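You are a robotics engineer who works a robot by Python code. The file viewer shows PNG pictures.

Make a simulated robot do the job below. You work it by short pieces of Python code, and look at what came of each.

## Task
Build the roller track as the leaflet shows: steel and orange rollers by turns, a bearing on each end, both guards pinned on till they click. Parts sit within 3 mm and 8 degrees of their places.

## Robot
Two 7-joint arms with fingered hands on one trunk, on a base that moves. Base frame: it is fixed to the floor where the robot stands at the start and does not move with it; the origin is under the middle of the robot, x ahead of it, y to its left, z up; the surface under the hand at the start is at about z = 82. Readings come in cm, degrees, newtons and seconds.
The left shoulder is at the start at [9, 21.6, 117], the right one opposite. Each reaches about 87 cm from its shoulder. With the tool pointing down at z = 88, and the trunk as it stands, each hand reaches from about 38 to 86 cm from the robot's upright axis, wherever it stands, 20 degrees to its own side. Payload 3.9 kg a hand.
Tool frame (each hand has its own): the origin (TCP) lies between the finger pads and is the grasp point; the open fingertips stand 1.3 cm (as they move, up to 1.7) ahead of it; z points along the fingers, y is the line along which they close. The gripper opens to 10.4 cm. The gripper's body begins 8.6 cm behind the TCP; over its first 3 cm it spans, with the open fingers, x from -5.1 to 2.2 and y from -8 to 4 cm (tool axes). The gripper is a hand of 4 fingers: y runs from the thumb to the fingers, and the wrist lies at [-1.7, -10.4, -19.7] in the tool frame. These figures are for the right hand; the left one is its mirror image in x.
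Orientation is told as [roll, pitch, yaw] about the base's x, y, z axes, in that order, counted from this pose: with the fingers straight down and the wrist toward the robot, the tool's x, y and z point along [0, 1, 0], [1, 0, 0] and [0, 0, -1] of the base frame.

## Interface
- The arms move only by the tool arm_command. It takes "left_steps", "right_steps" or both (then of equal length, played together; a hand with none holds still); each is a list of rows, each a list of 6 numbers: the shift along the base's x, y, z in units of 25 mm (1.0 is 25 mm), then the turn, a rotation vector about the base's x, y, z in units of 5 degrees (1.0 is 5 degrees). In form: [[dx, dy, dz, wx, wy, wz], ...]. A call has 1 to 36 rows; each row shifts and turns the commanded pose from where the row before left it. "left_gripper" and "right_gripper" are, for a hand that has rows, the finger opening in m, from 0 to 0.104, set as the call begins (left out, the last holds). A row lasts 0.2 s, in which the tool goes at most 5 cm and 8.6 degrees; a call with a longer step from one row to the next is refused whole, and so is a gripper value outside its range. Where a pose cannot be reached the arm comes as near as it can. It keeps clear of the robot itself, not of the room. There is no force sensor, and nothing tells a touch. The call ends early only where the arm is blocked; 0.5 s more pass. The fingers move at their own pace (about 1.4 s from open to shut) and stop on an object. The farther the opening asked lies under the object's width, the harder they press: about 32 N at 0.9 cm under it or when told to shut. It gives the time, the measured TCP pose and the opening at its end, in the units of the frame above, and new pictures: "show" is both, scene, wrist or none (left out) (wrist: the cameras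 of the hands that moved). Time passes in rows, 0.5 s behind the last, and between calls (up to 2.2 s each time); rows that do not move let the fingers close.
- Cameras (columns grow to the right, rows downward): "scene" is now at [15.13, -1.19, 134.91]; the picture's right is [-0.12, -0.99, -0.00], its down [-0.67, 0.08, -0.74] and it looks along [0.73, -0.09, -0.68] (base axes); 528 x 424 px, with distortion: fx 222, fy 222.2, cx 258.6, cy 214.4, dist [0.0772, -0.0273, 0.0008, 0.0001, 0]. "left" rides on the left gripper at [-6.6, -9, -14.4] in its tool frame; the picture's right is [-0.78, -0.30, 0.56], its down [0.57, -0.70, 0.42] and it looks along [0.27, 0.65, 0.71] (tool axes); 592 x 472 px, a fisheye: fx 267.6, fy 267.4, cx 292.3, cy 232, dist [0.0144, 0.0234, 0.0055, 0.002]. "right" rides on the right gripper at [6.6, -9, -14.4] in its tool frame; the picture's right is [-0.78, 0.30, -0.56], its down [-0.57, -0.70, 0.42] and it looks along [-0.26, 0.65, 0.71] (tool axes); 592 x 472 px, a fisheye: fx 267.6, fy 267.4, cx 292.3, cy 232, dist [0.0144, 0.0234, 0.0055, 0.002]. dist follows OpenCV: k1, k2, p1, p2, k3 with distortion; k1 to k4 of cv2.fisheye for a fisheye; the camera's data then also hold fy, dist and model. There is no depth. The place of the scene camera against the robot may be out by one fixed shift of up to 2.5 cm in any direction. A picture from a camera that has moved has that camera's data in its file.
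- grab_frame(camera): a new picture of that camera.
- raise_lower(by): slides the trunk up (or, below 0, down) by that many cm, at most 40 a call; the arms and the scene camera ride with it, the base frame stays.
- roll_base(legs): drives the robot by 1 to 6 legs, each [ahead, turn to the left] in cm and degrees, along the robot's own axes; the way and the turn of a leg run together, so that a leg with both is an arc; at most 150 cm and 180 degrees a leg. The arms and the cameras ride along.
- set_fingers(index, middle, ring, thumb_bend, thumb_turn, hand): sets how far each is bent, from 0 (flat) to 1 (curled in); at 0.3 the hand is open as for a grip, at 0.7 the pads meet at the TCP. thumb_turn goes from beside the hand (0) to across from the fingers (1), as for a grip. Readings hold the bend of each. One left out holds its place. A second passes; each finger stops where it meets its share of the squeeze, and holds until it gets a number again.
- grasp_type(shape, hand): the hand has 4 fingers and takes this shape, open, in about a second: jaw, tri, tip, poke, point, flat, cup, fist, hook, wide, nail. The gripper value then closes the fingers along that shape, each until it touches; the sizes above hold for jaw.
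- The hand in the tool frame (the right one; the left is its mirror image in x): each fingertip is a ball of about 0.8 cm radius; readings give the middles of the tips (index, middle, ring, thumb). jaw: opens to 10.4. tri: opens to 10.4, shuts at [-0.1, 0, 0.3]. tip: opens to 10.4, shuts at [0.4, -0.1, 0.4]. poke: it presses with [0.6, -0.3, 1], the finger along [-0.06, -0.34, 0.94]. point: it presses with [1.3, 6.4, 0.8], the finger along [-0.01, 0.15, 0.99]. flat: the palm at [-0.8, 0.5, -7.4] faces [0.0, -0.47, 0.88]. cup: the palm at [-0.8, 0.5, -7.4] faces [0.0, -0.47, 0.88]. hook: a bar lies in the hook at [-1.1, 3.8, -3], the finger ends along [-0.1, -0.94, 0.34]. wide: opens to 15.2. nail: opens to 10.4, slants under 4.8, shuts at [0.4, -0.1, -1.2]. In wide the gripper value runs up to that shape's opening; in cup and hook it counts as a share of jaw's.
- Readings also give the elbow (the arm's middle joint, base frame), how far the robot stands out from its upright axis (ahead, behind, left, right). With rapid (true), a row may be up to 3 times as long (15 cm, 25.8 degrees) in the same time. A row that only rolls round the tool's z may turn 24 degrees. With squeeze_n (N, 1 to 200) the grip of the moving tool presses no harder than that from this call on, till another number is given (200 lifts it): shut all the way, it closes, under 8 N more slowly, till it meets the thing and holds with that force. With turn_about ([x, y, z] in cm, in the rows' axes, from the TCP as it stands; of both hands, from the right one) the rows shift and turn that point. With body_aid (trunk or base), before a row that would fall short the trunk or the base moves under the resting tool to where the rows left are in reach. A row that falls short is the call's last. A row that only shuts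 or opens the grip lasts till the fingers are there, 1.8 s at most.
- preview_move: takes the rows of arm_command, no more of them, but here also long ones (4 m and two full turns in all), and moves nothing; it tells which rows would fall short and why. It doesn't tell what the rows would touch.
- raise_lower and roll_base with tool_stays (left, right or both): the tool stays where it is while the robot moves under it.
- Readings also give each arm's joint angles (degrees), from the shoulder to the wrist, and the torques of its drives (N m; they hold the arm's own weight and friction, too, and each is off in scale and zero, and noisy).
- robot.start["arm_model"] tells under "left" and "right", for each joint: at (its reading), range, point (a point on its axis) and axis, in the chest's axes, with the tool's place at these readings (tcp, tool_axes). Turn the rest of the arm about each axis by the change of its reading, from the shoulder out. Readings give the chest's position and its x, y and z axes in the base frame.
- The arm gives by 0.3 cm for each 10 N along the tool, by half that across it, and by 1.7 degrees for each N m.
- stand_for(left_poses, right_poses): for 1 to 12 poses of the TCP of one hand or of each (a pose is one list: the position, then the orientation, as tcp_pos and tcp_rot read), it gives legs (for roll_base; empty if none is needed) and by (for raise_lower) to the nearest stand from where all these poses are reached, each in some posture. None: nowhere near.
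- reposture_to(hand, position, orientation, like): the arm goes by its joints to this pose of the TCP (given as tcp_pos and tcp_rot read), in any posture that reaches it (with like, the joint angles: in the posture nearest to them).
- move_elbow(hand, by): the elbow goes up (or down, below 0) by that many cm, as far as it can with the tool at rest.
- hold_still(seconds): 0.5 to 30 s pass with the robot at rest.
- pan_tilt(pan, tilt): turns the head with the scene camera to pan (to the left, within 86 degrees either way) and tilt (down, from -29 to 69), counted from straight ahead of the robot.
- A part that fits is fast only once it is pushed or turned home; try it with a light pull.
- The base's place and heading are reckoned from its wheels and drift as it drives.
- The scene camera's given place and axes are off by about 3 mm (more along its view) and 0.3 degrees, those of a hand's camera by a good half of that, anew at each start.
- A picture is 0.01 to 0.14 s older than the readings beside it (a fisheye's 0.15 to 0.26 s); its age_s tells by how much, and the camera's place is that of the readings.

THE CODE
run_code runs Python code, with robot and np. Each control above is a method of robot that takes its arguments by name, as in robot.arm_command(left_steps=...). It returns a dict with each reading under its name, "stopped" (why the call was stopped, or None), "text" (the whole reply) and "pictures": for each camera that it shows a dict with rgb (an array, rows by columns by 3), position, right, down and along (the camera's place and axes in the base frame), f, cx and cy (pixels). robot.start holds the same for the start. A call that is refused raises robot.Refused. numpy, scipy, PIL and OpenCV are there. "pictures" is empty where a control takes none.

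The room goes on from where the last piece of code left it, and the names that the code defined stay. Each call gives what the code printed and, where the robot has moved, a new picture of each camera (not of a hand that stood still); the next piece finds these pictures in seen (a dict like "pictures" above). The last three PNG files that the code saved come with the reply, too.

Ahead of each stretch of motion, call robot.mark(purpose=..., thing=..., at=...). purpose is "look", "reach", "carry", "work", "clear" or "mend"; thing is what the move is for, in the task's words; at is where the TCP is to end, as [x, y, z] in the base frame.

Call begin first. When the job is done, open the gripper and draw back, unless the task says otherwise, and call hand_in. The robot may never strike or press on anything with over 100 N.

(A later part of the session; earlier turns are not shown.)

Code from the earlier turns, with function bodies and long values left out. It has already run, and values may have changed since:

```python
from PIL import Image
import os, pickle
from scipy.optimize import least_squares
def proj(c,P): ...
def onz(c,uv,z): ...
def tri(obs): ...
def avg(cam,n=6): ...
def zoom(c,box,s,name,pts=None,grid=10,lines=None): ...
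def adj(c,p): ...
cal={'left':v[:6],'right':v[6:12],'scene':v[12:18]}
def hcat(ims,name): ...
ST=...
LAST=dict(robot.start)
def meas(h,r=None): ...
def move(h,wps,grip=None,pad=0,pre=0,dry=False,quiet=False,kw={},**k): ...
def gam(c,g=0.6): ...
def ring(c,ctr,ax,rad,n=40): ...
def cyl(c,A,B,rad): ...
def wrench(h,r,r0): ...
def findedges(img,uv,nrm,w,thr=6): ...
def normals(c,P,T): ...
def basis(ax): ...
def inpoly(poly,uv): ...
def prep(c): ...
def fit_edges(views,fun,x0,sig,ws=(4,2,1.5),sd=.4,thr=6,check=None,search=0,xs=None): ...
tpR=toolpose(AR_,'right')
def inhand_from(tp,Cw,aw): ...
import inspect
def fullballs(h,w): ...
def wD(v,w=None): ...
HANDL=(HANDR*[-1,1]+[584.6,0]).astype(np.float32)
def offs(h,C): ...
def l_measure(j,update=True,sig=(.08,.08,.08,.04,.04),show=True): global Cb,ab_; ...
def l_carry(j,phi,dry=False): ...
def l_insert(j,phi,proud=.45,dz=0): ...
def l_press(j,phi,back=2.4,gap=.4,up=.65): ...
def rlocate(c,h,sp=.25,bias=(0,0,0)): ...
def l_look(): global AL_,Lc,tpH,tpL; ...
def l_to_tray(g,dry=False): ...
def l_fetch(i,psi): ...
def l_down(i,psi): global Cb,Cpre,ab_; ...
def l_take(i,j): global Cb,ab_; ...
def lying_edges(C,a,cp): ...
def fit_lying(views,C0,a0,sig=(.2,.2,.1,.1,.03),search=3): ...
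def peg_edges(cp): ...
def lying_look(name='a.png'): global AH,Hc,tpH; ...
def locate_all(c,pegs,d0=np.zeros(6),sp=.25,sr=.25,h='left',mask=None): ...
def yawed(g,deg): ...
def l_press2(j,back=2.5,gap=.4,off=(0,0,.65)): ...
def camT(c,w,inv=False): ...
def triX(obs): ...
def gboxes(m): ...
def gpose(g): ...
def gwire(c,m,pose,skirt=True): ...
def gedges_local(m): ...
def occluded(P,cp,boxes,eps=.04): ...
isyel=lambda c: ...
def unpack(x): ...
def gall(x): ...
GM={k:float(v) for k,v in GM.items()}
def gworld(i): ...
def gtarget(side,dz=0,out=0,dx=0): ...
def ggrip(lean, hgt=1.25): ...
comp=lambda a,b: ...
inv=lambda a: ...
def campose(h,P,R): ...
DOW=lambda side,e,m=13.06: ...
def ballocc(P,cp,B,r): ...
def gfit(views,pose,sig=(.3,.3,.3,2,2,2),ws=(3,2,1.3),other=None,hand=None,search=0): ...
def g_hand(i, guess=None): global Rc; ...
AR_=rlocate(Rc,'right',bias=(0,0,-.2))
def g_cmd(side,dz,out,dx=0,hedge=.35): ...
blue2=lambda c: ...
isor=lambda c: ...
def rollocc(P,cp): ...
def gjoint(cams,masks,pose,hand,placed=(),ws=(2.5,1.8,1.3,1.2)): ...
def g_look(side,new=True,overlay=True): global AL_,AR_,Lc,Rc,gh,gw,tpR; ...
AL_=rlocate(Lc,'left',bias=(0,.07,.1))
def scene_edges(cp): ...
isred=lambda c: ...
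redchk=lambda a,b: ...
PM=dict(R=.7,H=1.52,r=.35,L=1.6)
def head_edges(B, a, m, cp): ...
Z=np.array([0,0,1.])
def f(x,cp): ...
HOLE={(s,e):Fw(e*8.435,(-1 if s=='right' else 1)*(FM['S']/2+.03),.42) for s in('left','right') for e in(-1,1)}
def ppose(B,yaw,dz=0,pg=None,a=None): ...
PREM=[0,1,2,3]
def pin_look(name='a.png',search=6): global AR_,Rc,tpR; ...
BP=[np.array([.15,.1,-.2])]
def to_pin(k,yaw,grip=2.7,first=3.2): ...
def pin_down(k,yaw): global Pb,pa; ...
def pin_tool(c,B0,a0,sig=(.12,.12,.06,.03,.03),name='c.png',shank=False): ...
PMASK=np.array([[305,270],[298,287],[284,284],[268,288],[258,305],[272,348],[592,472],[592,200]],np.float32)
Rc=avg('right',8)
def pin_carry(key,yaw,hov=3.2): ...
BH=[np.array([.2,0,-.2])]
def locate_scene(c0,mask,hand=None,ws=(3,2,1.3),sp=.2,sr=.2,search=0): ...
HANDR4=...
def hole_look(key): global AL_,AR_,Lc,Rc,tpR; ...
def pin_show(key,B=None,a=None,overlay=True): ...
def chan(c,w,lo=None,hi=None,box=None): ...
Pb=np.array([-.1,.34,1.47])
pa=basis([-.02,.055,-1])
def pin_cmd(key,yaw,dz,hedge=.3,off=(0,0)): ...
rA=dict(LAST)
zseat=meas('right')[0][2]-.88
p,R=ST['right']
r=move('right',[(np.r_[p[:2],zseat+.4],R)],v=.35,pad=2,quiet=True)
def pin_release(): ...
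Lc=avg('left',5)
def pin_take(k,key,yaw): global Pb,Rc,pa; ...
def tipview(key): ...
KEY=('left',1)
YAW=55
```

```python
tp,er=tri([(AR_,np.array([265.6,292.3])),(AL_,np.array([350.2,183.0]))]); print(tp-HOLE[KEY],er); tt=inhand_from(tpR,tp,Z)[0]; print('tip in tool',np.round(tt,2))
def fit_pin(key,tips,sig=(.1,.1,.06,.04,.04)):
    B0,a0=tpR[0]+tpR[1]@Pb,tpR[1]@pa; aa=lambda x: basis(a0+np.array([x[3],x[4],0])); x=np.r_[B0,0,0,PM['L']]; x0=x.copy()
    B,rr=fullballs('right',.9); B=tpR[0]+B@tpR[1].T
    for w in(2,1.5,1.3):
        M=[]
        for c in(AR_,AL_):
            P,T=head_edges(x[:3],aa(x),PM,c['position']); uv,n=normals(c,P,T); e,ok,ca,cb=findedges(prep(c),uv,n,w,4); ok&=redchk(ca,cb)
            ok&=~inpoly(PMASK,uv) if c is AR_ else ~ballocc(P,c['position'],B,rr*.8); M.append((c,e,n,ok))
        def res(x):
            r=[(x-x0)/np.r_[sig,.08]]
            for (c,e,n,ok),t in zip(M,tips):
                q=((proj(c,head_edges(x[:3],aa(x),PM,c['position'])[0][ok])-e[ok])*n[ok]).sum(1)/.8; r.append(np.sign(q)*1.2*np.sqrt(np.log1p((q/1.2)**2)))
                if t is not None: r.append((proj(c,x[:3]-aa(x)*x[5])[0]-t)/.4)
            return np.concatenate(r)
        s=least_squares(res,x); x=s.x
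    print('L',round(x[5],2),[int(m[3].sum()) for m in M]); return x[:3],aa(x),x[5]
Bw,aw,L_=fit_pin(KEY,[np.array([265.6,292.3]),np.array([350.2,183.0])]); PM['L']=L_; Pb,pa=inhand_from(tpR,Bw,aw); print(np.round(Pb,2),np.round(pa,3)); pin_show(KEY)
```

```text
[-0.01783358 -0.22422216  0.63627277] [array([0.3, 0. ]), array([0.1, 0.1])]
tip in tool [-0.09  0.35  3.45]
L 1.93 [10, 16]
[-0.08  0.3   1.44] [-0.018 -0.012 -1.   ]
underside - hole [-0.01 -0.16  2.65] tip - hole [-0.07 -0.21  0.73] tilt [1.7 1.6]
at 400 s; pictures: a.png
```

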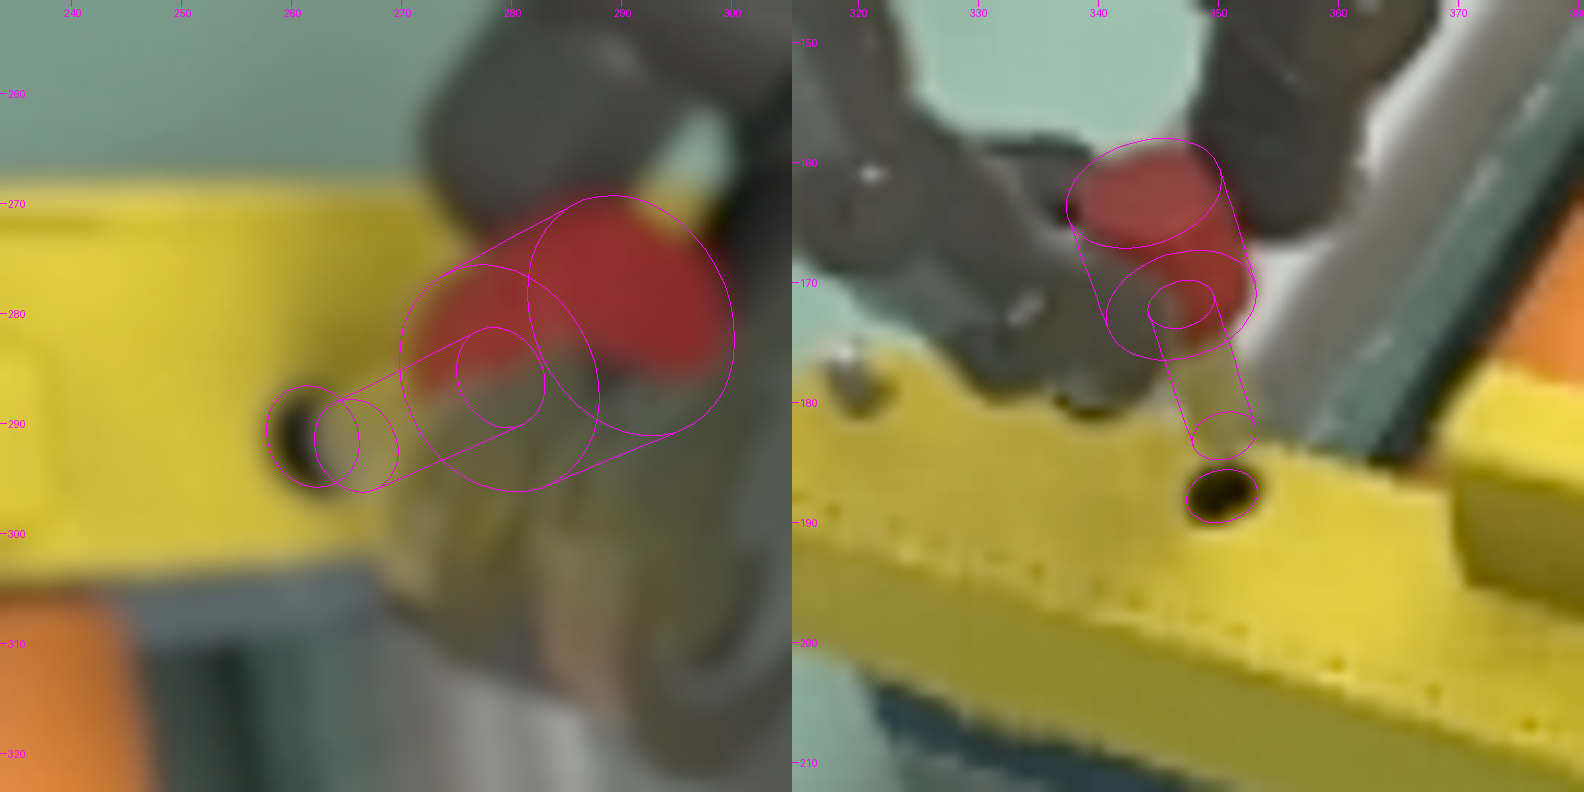

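```python
PM['L']=1.96
def pin_align(key,yaw):
    move('right',[pin_cmd(key,yaw,PM['L']+.25)],v=.35,w=1.5,pad=2); hole_look(key); pin_show(key); tipview(key)
    return tpR[0]+tpR[1]@(Pb-pa*PM['L'])-HOLE[key]
def pin_in(key,yaw,e):
    global rA,zseat
    robot.mark(purpose='work',thing='pin',at=[float(x) for x in np.round(ppose(HOLE[key],yaw,0,Pb,pa)[0],1)])
    p,R=ST['right']; rA=dict(LAST); und=(tpR[0]+tpR[1]@Pb-HOLE[key])[2]; zseat=meas('right')[0][2]-und-.08
    r=move('right',[(p+[-.6*e[0],-.6*e[1],-.2],R),(p+[-.6*e[0],-.6*e[1],-(und-.85)],R)],v=.25,pad=1,rnd=.05); F=wrench('right',r,rA)[0]
    print('in: cmd',round(ST['right'][0][2]-zseat,2),'read',round(meas('right')[0][2]-zseat,2),F); return F[2]<7 and meas('right')[0][2]-ST['right'][0][2]<.4
def pin_press(key):
    p,R=ST['right']; r=move('right',[(np.r_[p[:2],zseat-.9],R)],v=.3,pad=2,quiet=True); zd=meas('right')[0][2]-zseat; print('press: read',round(zd,2),wrench('right',r,rA)[0])
    hole_look(key); pin_tool(Rc,Pb,pa,sig=(.08,.08,.15,.02,.02)); pin_show(key)
    if zd>.2: print('NOT HOME'); return False
    p,R=ST['right']; r=move('right',[(np.r_[p[:2],zseat+zd+.42],R)],v=.4,pad=2,quiet=True); print('pull: read',round(meas('right')[0][2]-zseat,2),wrench('right',r,rA)[0])
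    hole_look(key); pin_tool(Rc,Pb,pa,sig=(.08,.08,.15,.02,.02)); pin_show(key); return meas('right')[0][2]-zseat<zd+.2
e=pin_align(KEY,YAW); print(e)
```

```text
right t 401.4 tcp [72.45  2.34 92.46] [-1.2, 0.6, 55.1] err [ 0.09 -0.08  0.14] [ 0.09 -0.3  -0.01] w 0.65 stopped None
scene fit [ 0.08 -0.05 -0.21  0.06  0.07 -0.17] n 94 med 0.23
scene fit [-0.04 -0.03  0.03  0.13  0.01 -0.24] n 267 med 0.21
true-read [ 0.13 -0.02 -0.27] true-cmd [ 0.22 -0.1  -0.13]
underside - hole [0.05 0.01 2.22] tip - hole [0.05 0.01 0.26] tilt [ 0. -0.]
[0.05118457 0.01360676 0.25903374]
at 401 s; pictures: scene, right, a.png, c.png
```

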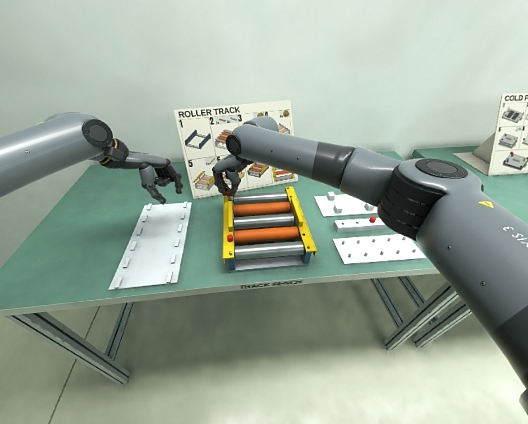

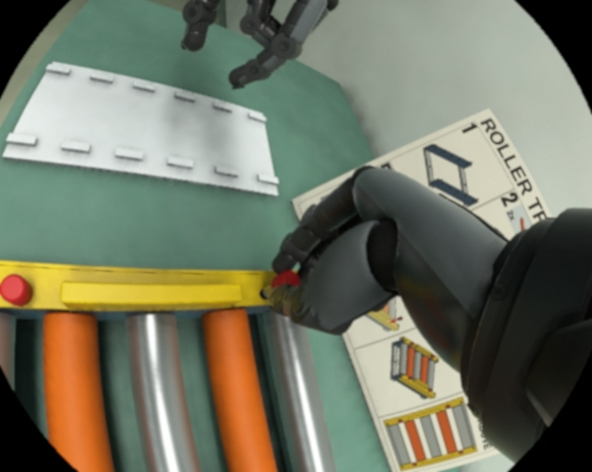

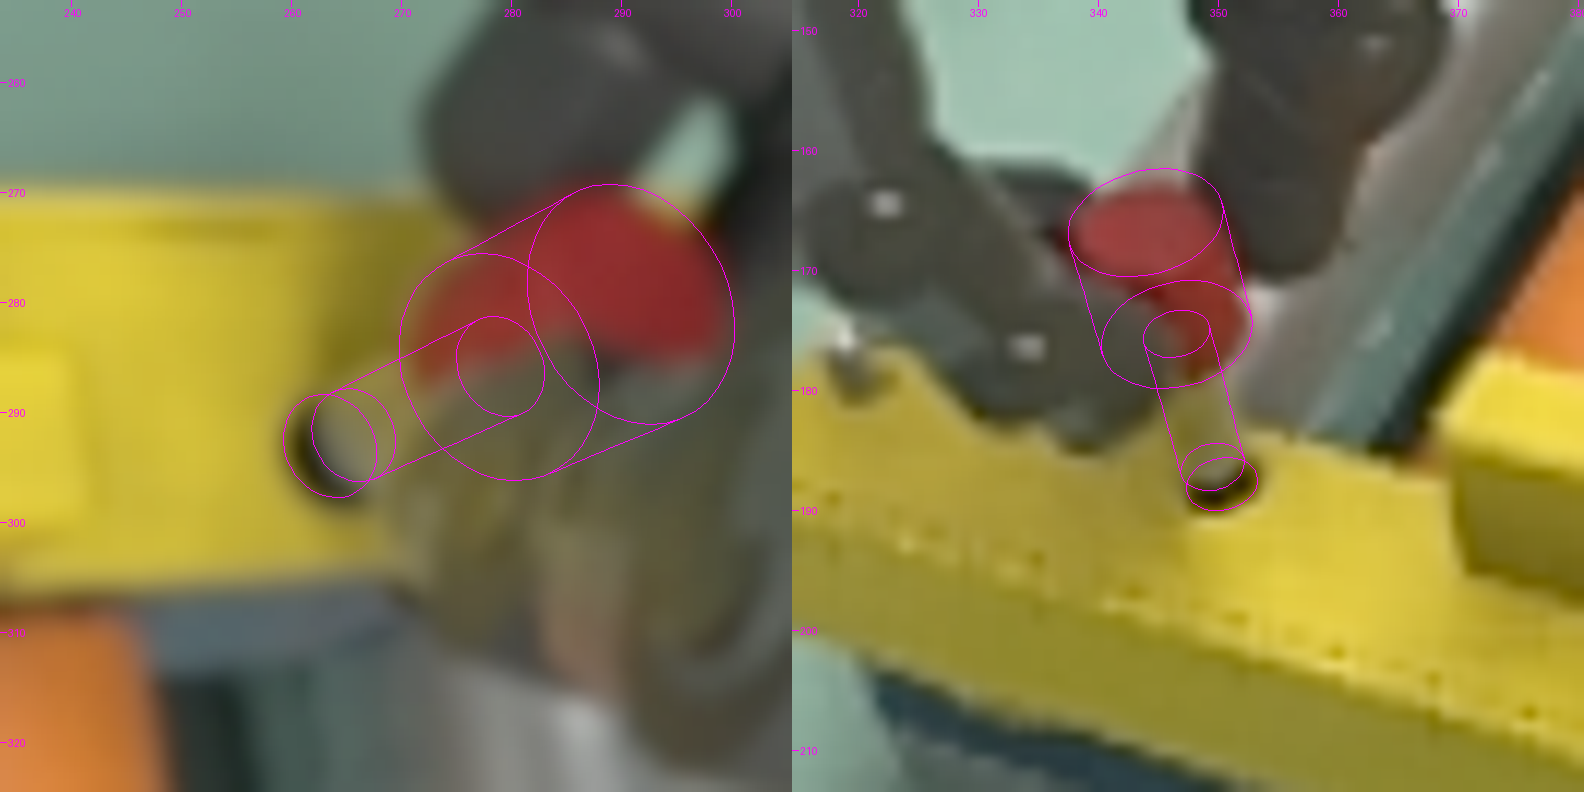

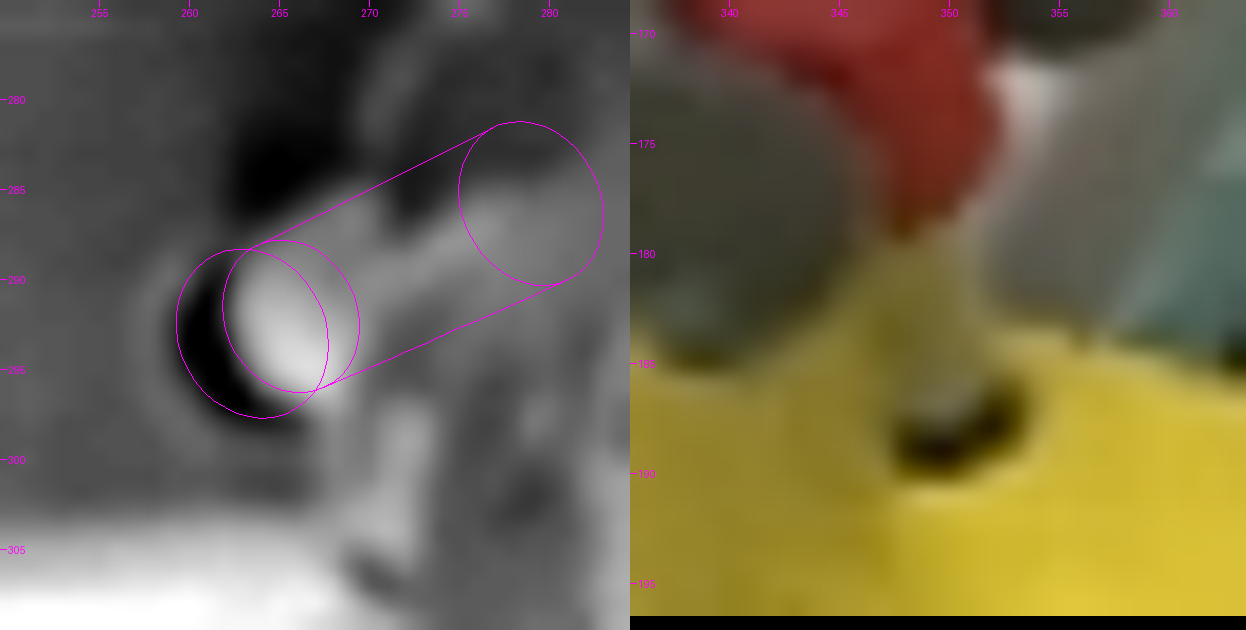

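```python
if pin_in(KEY,YAW,e): print('holds:',pin_press(KEY))
```

```text
right t 403.3 tcp [72.37  2.4  91.13] [-1.1, 0.6, 55.0] err [ 0.04 -0.01  0.18] [ 0.15 -0.22 -0.11] w 0.66 stopped None
in: cmd 0.79 read 0.97 [2.7 0.3 3.6]
press: read -0.15 [ 7.6  1.3 13.8]
scene fit [ 0.    0.23  0.13 -0.12  0.04 -0.47] n 74 med 0.32
scene fit [-0.05 -0.02  0.    0.14  0.1  -0.29] n 252 med 0.25
true-read [ 0.32 -0.13  0.05] true-cmd [ 0.25 -0.15  0.8 ]
pin in hand [-0.08  0.31  1.41] [-0.026 -0.017 -1.   ] [0.04 0.06 0.08 0.02 0.02] (9, 0.21)
underside - hole [ 0.06 -0.03  0.09] tip - hole [ 0.07 -0.01 -1.87] tilt [-0.5 -0.7]
pull: read 0.1 [ 3.5  1.  -2. ]
scene fit [-0.11 -0.12  0.07 -0.04  0.06 -0.34] n 77 med 0.21
scene fit [-0.    0.02 -0.02  0.01  0.12 -0.21] n 253 med 0.24
true-read [ 0.4   0.01 -0.18] true-cmd [ 0.26 -0.16 -0.35]
pin in hand [-0.06  0.3   1.45] [-0.019 -0.015 -1.   ] [0.04 0.06 0.08 0.02 0.02] (9, 0.17)
underside - hole [ 0.06 -0.06  0.1 ] tip - hole [ 0.05 -0.05 -1.86] tilt [ 0.1 -0.2]
holds: False
at 407 s; pictures: scene, right, c.png, a.png
```

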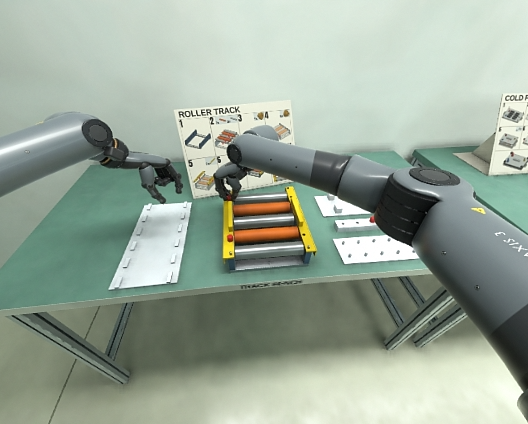

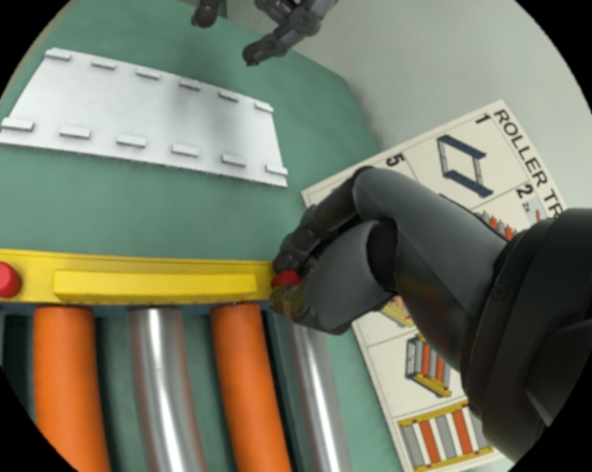

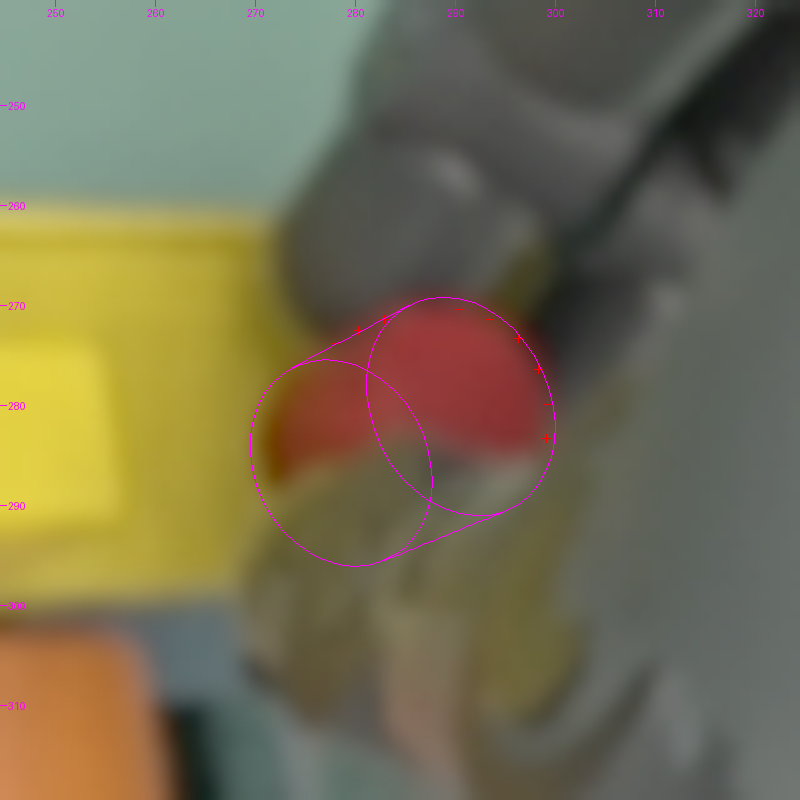

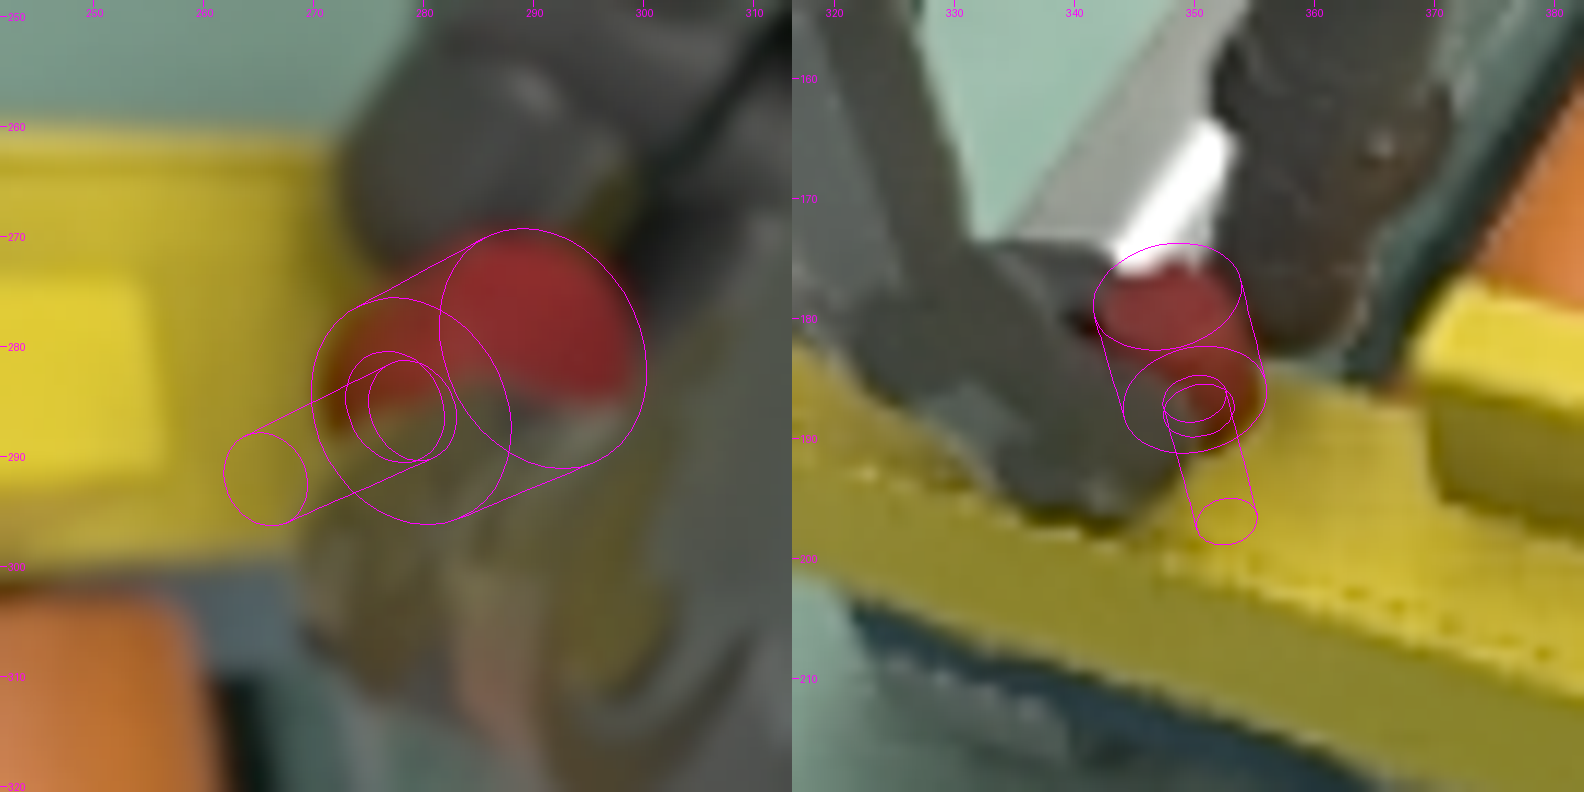

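```python
Lprev=Lc
p,R=ST['right']; r=move('right',[(p+[0,0,.33],R)],v=.35,pad=2,quiet=True); print('pull: cmd',round(ST['right'][0][2]-zseat,2),'read',round(meas('right')[0][2]-zseat,2),wrench('right',r,rA)[0])
hole_look(KEY); pin_show(KEY)
ims=[]
for c in(Lprev,Lc): zoom(gam(c,.8),(333,165,368,200),18,'b.png',grid=5); ims.append(Image.open('b.png').copy())
hcat(ims,'c.png'); os.remove('b.png')
```

```text
pull: cmd 0.6 read 0.17 [ 7.7  2.5 -8.4]
scene fit [ 0.16 -0.02 -0.02  0.14  0.06 -0.3 ] n 81 med 0.23
scene fit [ 0.   -0.11 -0.06  0.21  0.03 -0.23] n 254 med 0.21
true-read [ 0.12  0.03 -0.11] true-cmd [ 0.28 -0.15 -0.54]
underside - hole [ 0.07 -0.04  0.25] tip - hole [ 0.06 -0.04 -1.71] tilt [ 0.2 -0.1]
at 408 s; pictures: scene, a.png, c.png
```

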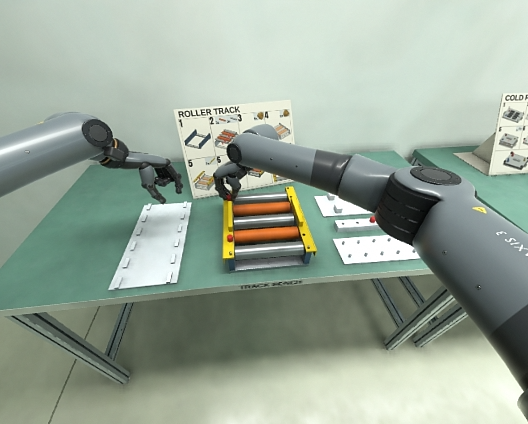

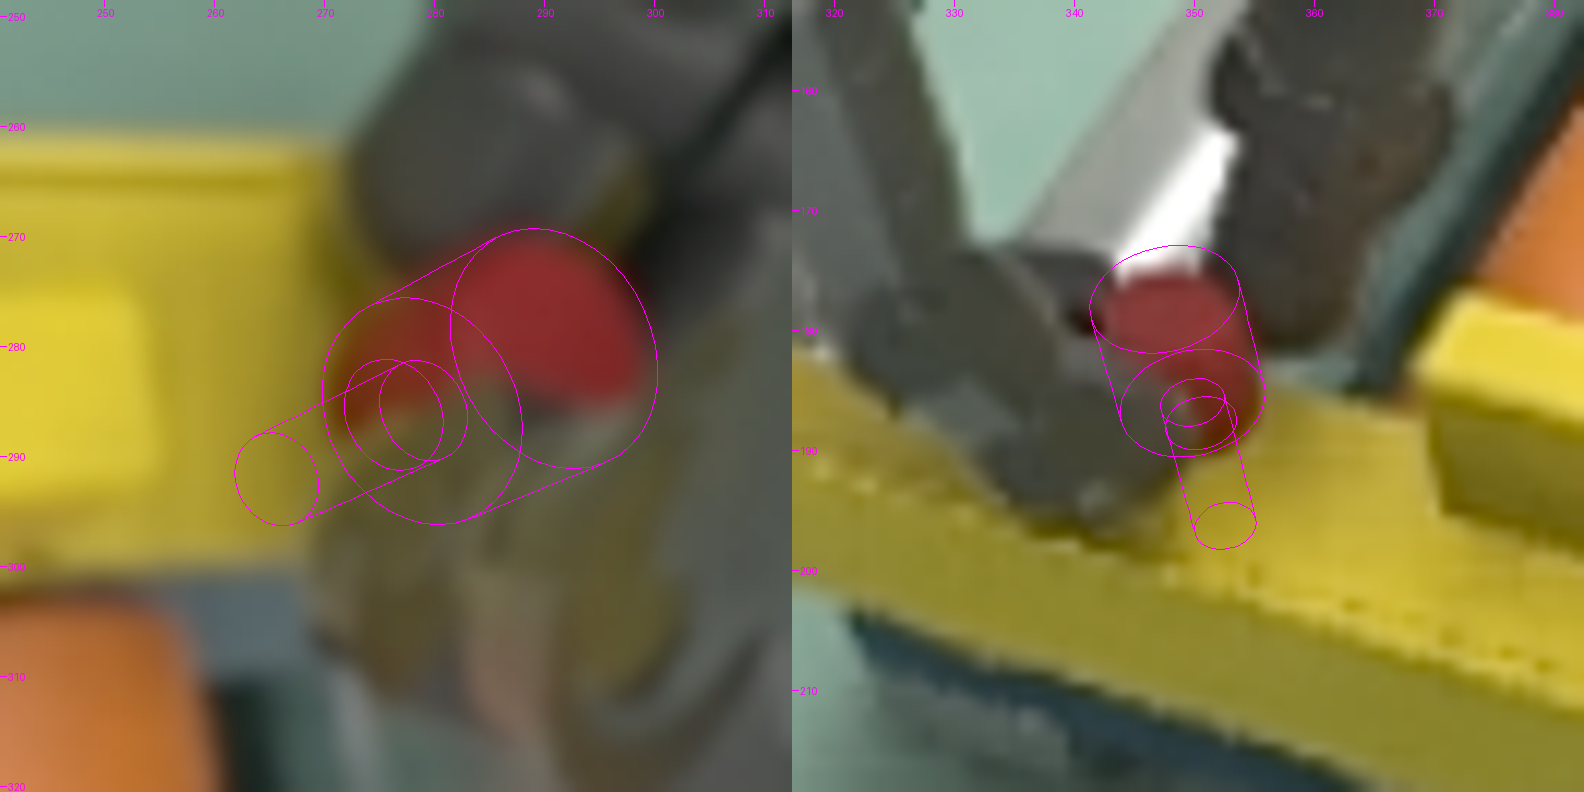

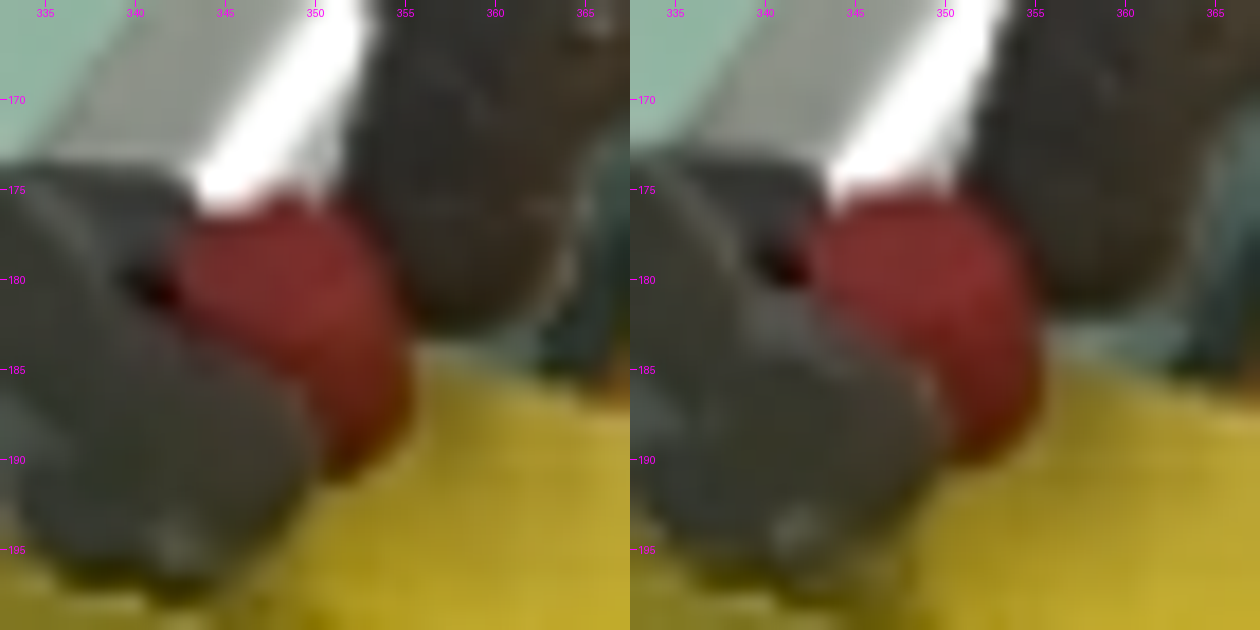

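```python
p,R=ST['right']; r=move('right',[(np.r_[p[:2],zseat-.7],R)],v=.45,pad=1,quiet=True); print('press: read',round(meas('right')[0][2]-zseat,2),wrench('right',r,rA)[0])
def pin_release(z):
    p,R=ST['right']; robot.mark(purpose='clear',thing='pin',at=[float(x) for x in np.round(p+[0,0,3.5],1)])
    move('right',[(np.r_[p[:2],z],R)],v=.7,quiet=True); move('right',[],grip=2.7,pad=1,quiet=True)
pin_release(zseat-.05)
PG=np.array([-.1,.35,1.45]); BP[0]=np.array([.05,-.1,-.1])
to_pin(2,50,None); pin_down(2,50)
def pins_check(keys,views,name='b.png'):
    ims=[]
    for key in keys:
        f=lambda x,cp: head_edges(HOLE[key]+x[:3],Z,PM,cp)
        x,sg,q,M=fit_edges(views,f,np.zeros(3),[.03,.03,.3],ws=(2,1.5,1.3),sd=.5,thr=6,check=redchk); print(key,'underside over guard',np.round(x,2),np.round(sg[2],2),q)
        c=views[0][0]; cx,cy=proj(c,HOLE[key]+[0,0,.7])[0].astype(int); zoom(gam(c,.9),(cx-20,cy-20,cx+20,cy+20),10,name,lines=cyl(c,HOLE[key],HOLE[key]+Z*PM['H'],PM['R'])); ims.append(Image.open(name).copy())
    hcat(ims,name)
Lc=avg('left',5); a1=adj(Lc,cal['left']); a1['position']=a1['position']+[-.05,.1,.07]; AL_=locate_scene(a1,HANDL); pins_check([('left',-1),('left',1)],[(AL_,None)])
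```

```text
press: read 0.04 [11.4  2.5  8.2]
right t 416.5 tcp [ 62.44 -42.22  88.81] [-0.1, -0.2, 50.0] err [-0.03 -0.04  0.04] [ 0.09 -0.21 -0.  ] w 2.72 stopped None
[[0.92, 2.07, 0.4], [-1.08, 2.1, 0.44], [-3.01, -0.71, -5.37], [0.0, -2.29, 0.27]]
pins (26, 0.18) [-0.04 -0.08 -0.11 -0.01  0.01 -0.09] [0.05 0.06 0.07 0.14 0.14 0.14] true-read [-0.04 -0.08 -0.05] true-cmd [-0.07 -0.12 -0.  ]
right t 418.1 tcp [ 62.63 -42.03  85.63] [-0.1, -0.2, 50.0] err [-0.05 -0.05  0.09] [ 0.09 -0.21 -0.  ] w 2.72 stopped None
[ 4.1 -2.7 -2. ]
pins (20, 0.16) [-0.07  0.06  0.03  0.02  0.02 -0.01] [0.05 0.05 0.06 0.14 0.14 0.14] true-read [ 0.03 -0.08 -0.15] true-cmd [-0.02 -0.13 -0.06]
pin in tool [-0.05  0.35  1.42] [-0.002  0.002 -1.   ] want [-0.1   0.35  1.45]
scene fit [-0.07 -0.06  0.01  0.06  0.07 -0.25] n 294 med 0.21
('left', -1) underside over guard [ 0.02 -0.   -0.04] 0.05 (10, 0.21)
('left', 1) underside over guard [ 0.01  0.01 -0.03] 0.05 (10, 0.18)
at 418 s; pictures: scene, right, a.png, b.png
```

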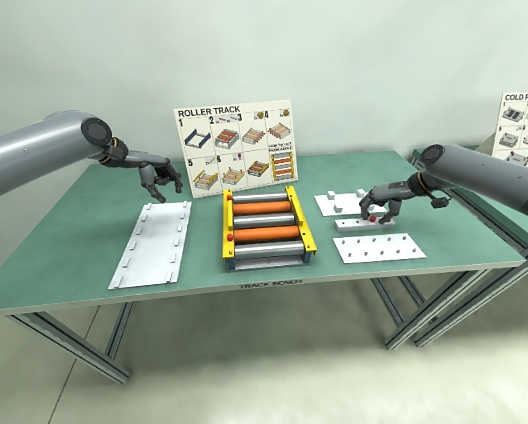

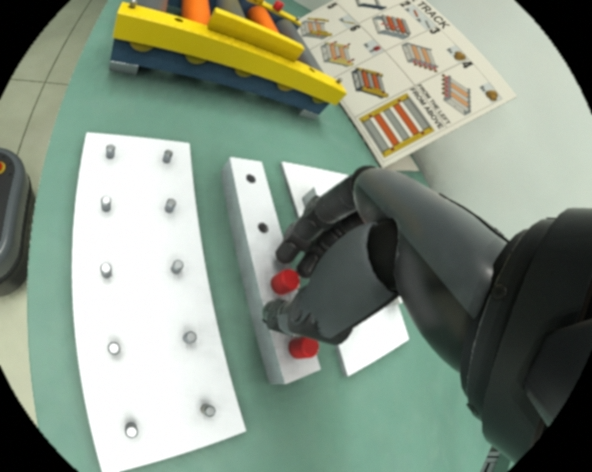

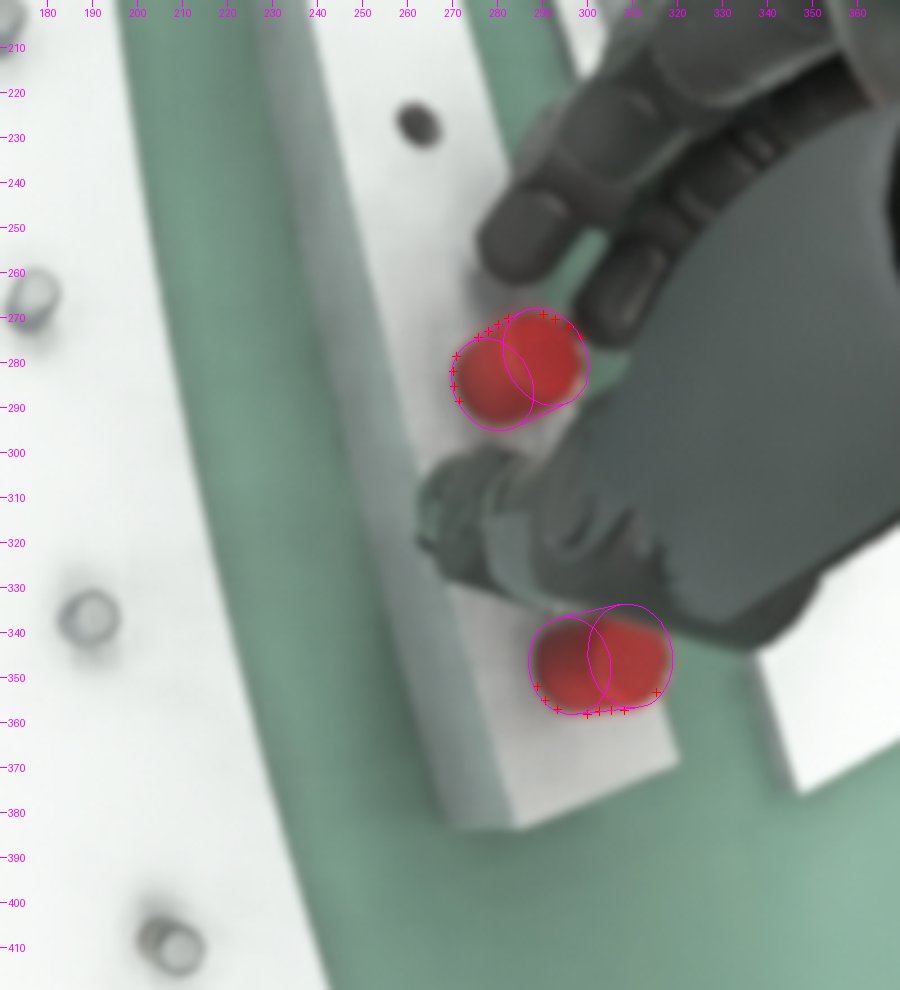

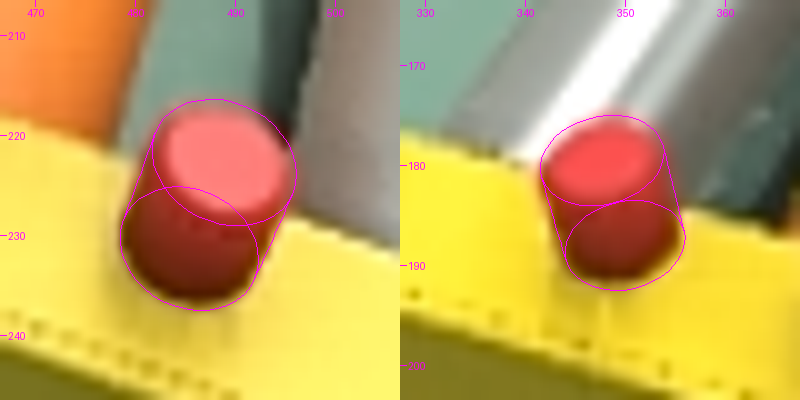

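```python
src=inspect.getsource(pin_take).replace("tip=pre+[0,0,PM['L']]; top=B1+a1*1.0; pa=basis(top-tip); Pb=tip+pa*PM['L']; Pb[2]=pre[2]-.05","tip=(.5*pre+.5*B1)+[0,0,PM['L']]; top=B1+a1*1.0; pa=basis(top-tip); Pb=tip+pa*PM['L']"); exec(src)
KEY=('right',1); YAW=52; BH[0]=np.array([.18,-.05,-.18])
if pin_take(2,KEY,YAW):
    pin_carry(KEY,YAW,2.7); hole_look(KEY); pin_show(KEY); tipview(KEY)
```

```text
right t 419.4 tcp [ 62.64 -42.02  85.61] [-0.1, -0.2, 50.0] err [-0.04 -0.04  0.07] [ 0.09 -0.21 -0.  ] w 0.86 stopped None
[[0.73, 1.2, 0.43], [-1.12, 0.7, 0.32], [-2.96, -0.66, -5.6], [-0.02, -1.3, 0.2]]
right t 421.4 tcp [ 62.74 -42.04  89.18] [-0.1, -0.2, 50.0] err [ 0.06 -0.06  0.04] [ 0.09 -0.21 -0.  ] w 0.64 stopped None
[[0.73, 1.2, 0.43], [-1.12, 0.72, 0.43], [-3.03, -0.48, -6.44], [-0.02, -1.3, 0.2]]
pin in hand [-0.06  0.36  1.42] [ 0.014 -0.    -1.   ] [0.03 0.04 0.04 0.02 0.02] (14, 0.35)
Pb [-0.05  0.36  1.42] [ 0.003  0.001 -1.   ]
right t 424.4 tcp [ 72.03 -17.79  92.76] [0.1, -0.3, 52.0] err [-0.15 -0.08 -0.08] [ 0.12 -0.22 -0.  ] w 0.68 stopped None
[[0.73, 1.2, 0.43], [-1.11, 0.65, 0.23], [-3.03, -0.48, -6.44], [-0.02, -1.3, 0.2]] [72.6, 52.7, -65.8, 71.0, 101.4, -54.4, -24.8]
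scene fit [ 0.1  -0.07  0.06  0.3   0.18 -0.18] n 210 med 0.22
scene fit [-0.07 -0.05 -0.    0.07  0.13 -0.25] n 289 med 0.23
true-read [ 0.38 -0.11 -0.06] true-cmd [ 0.23 -0.19 -0.14]
underside - hole [ 0.05 -0.14  2.74] tip - hole [ 0.05 -0.15  0.78] tilt [0.1 0.1]
at 424 s; pictures: scene, right, a.png, c.png
```

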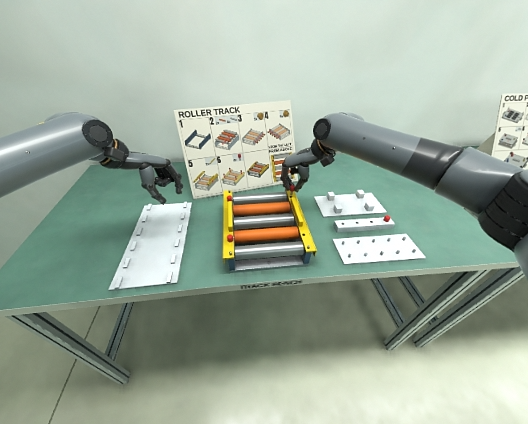

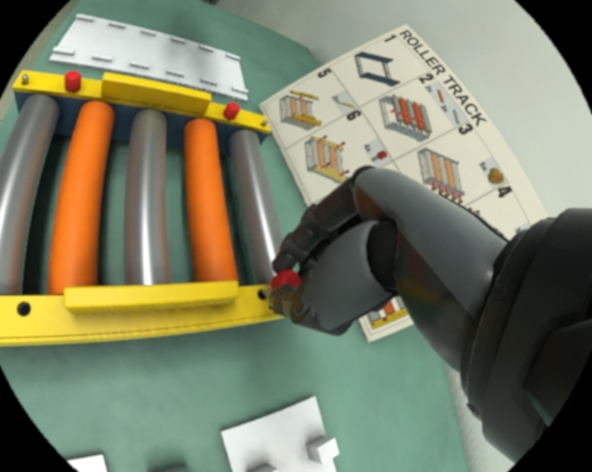

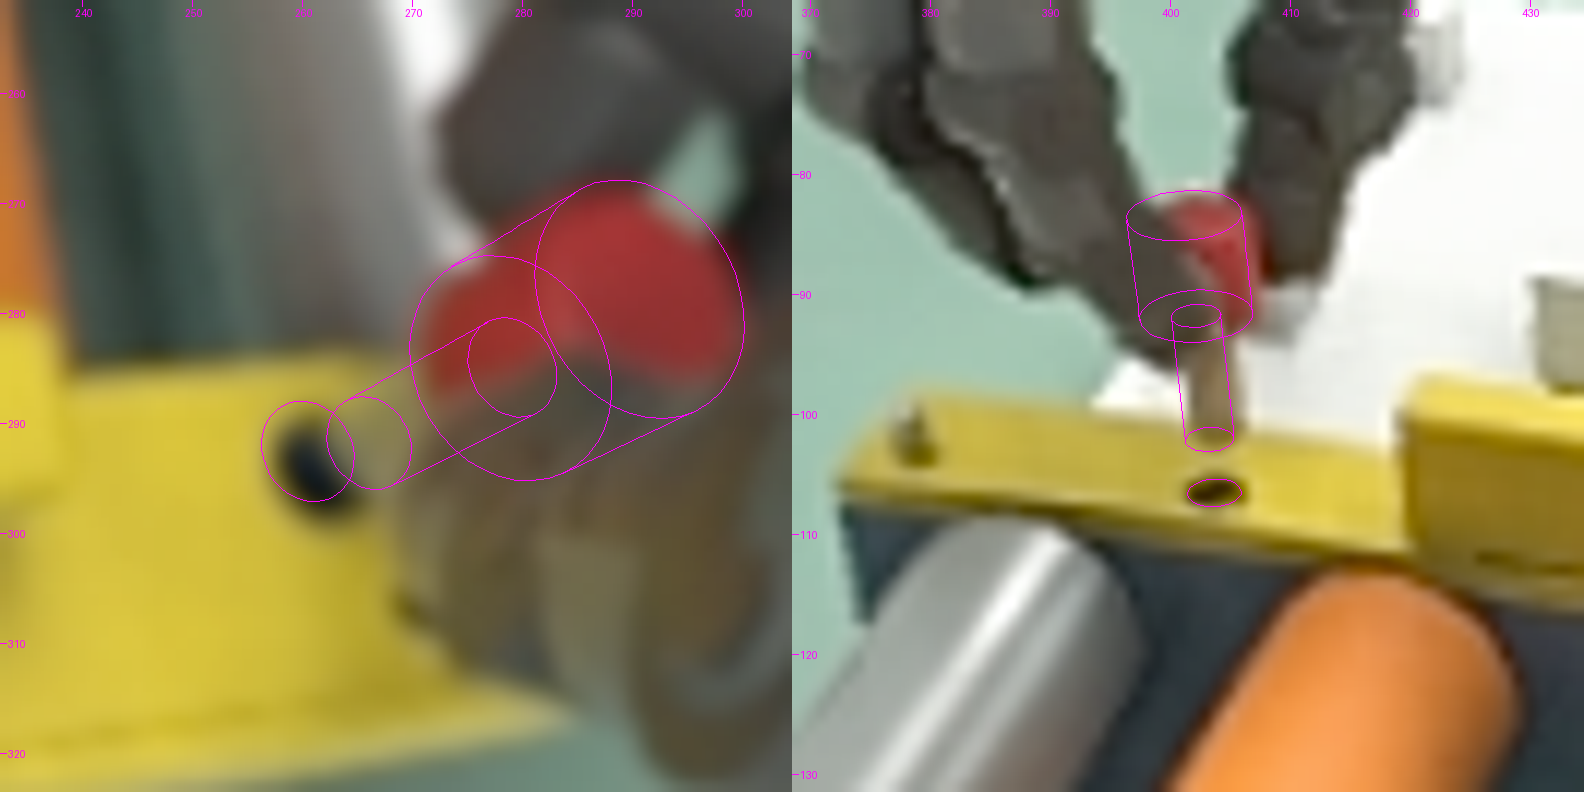

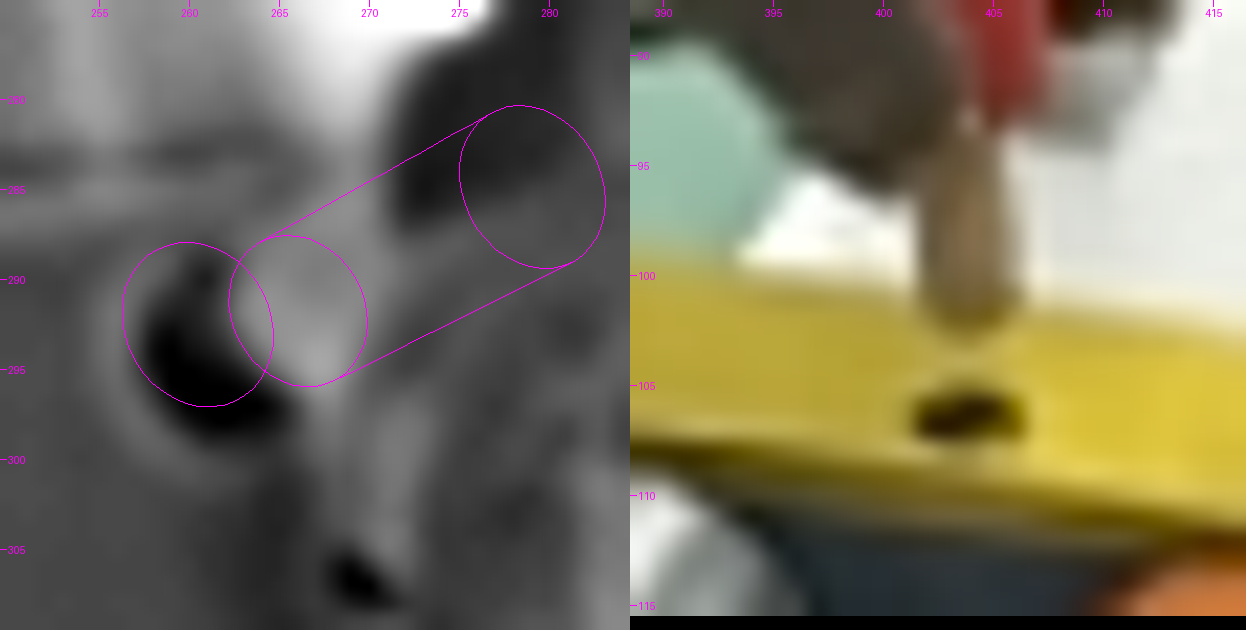

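```python
hp,e1=tri([(AR_,np.array([261.7,294.3])),(AL_,np.array([403.8,106.4]))]); tp,e2=tri([(AR_,np.array([266.0,291.8])),(AL_,np.array([403.9,101.8]))])
print('hole-model',np.round(hp-HOLE[KEY],2),e1,'tip-hole',np.round(tp-hp,2),e2)
print('hole on plate from right',np.round(onz(AR_,np.array([261.7,294.3]),HOLE[KEY][2])-HOLE[KEY],2))
g_,M=gfit([(AR_,HANDR4)],gtarget('right'),sig=(.15,.15,.03,.3,.3,.5),ws=(2.5,1.6,1.2))
zoom(gam(Rc,.9),(0,250,300,360),5,'a.png',lines=gwire(AR_,GM,gtarget('right'),True))
```

```text
hole-model [ 0.07 -0.16 -0.05] [array([-0.3,  0.2]), array([-0.2, -0.1])] tip-hole [-0.1  -0.01  0.91] [array([-0.3,  0.2]), array([-0.1, -0.1])]
hole on plate from right [[ 0.07 -0.16  0.  ]]
gfit [-0.   -0.    0.01  0.17 -0.04 -0.11] sd [0.01 0.01 0.03 0.19 0.25 0.08] [49] med 0.22
at 424 s; pictures: a.png
```

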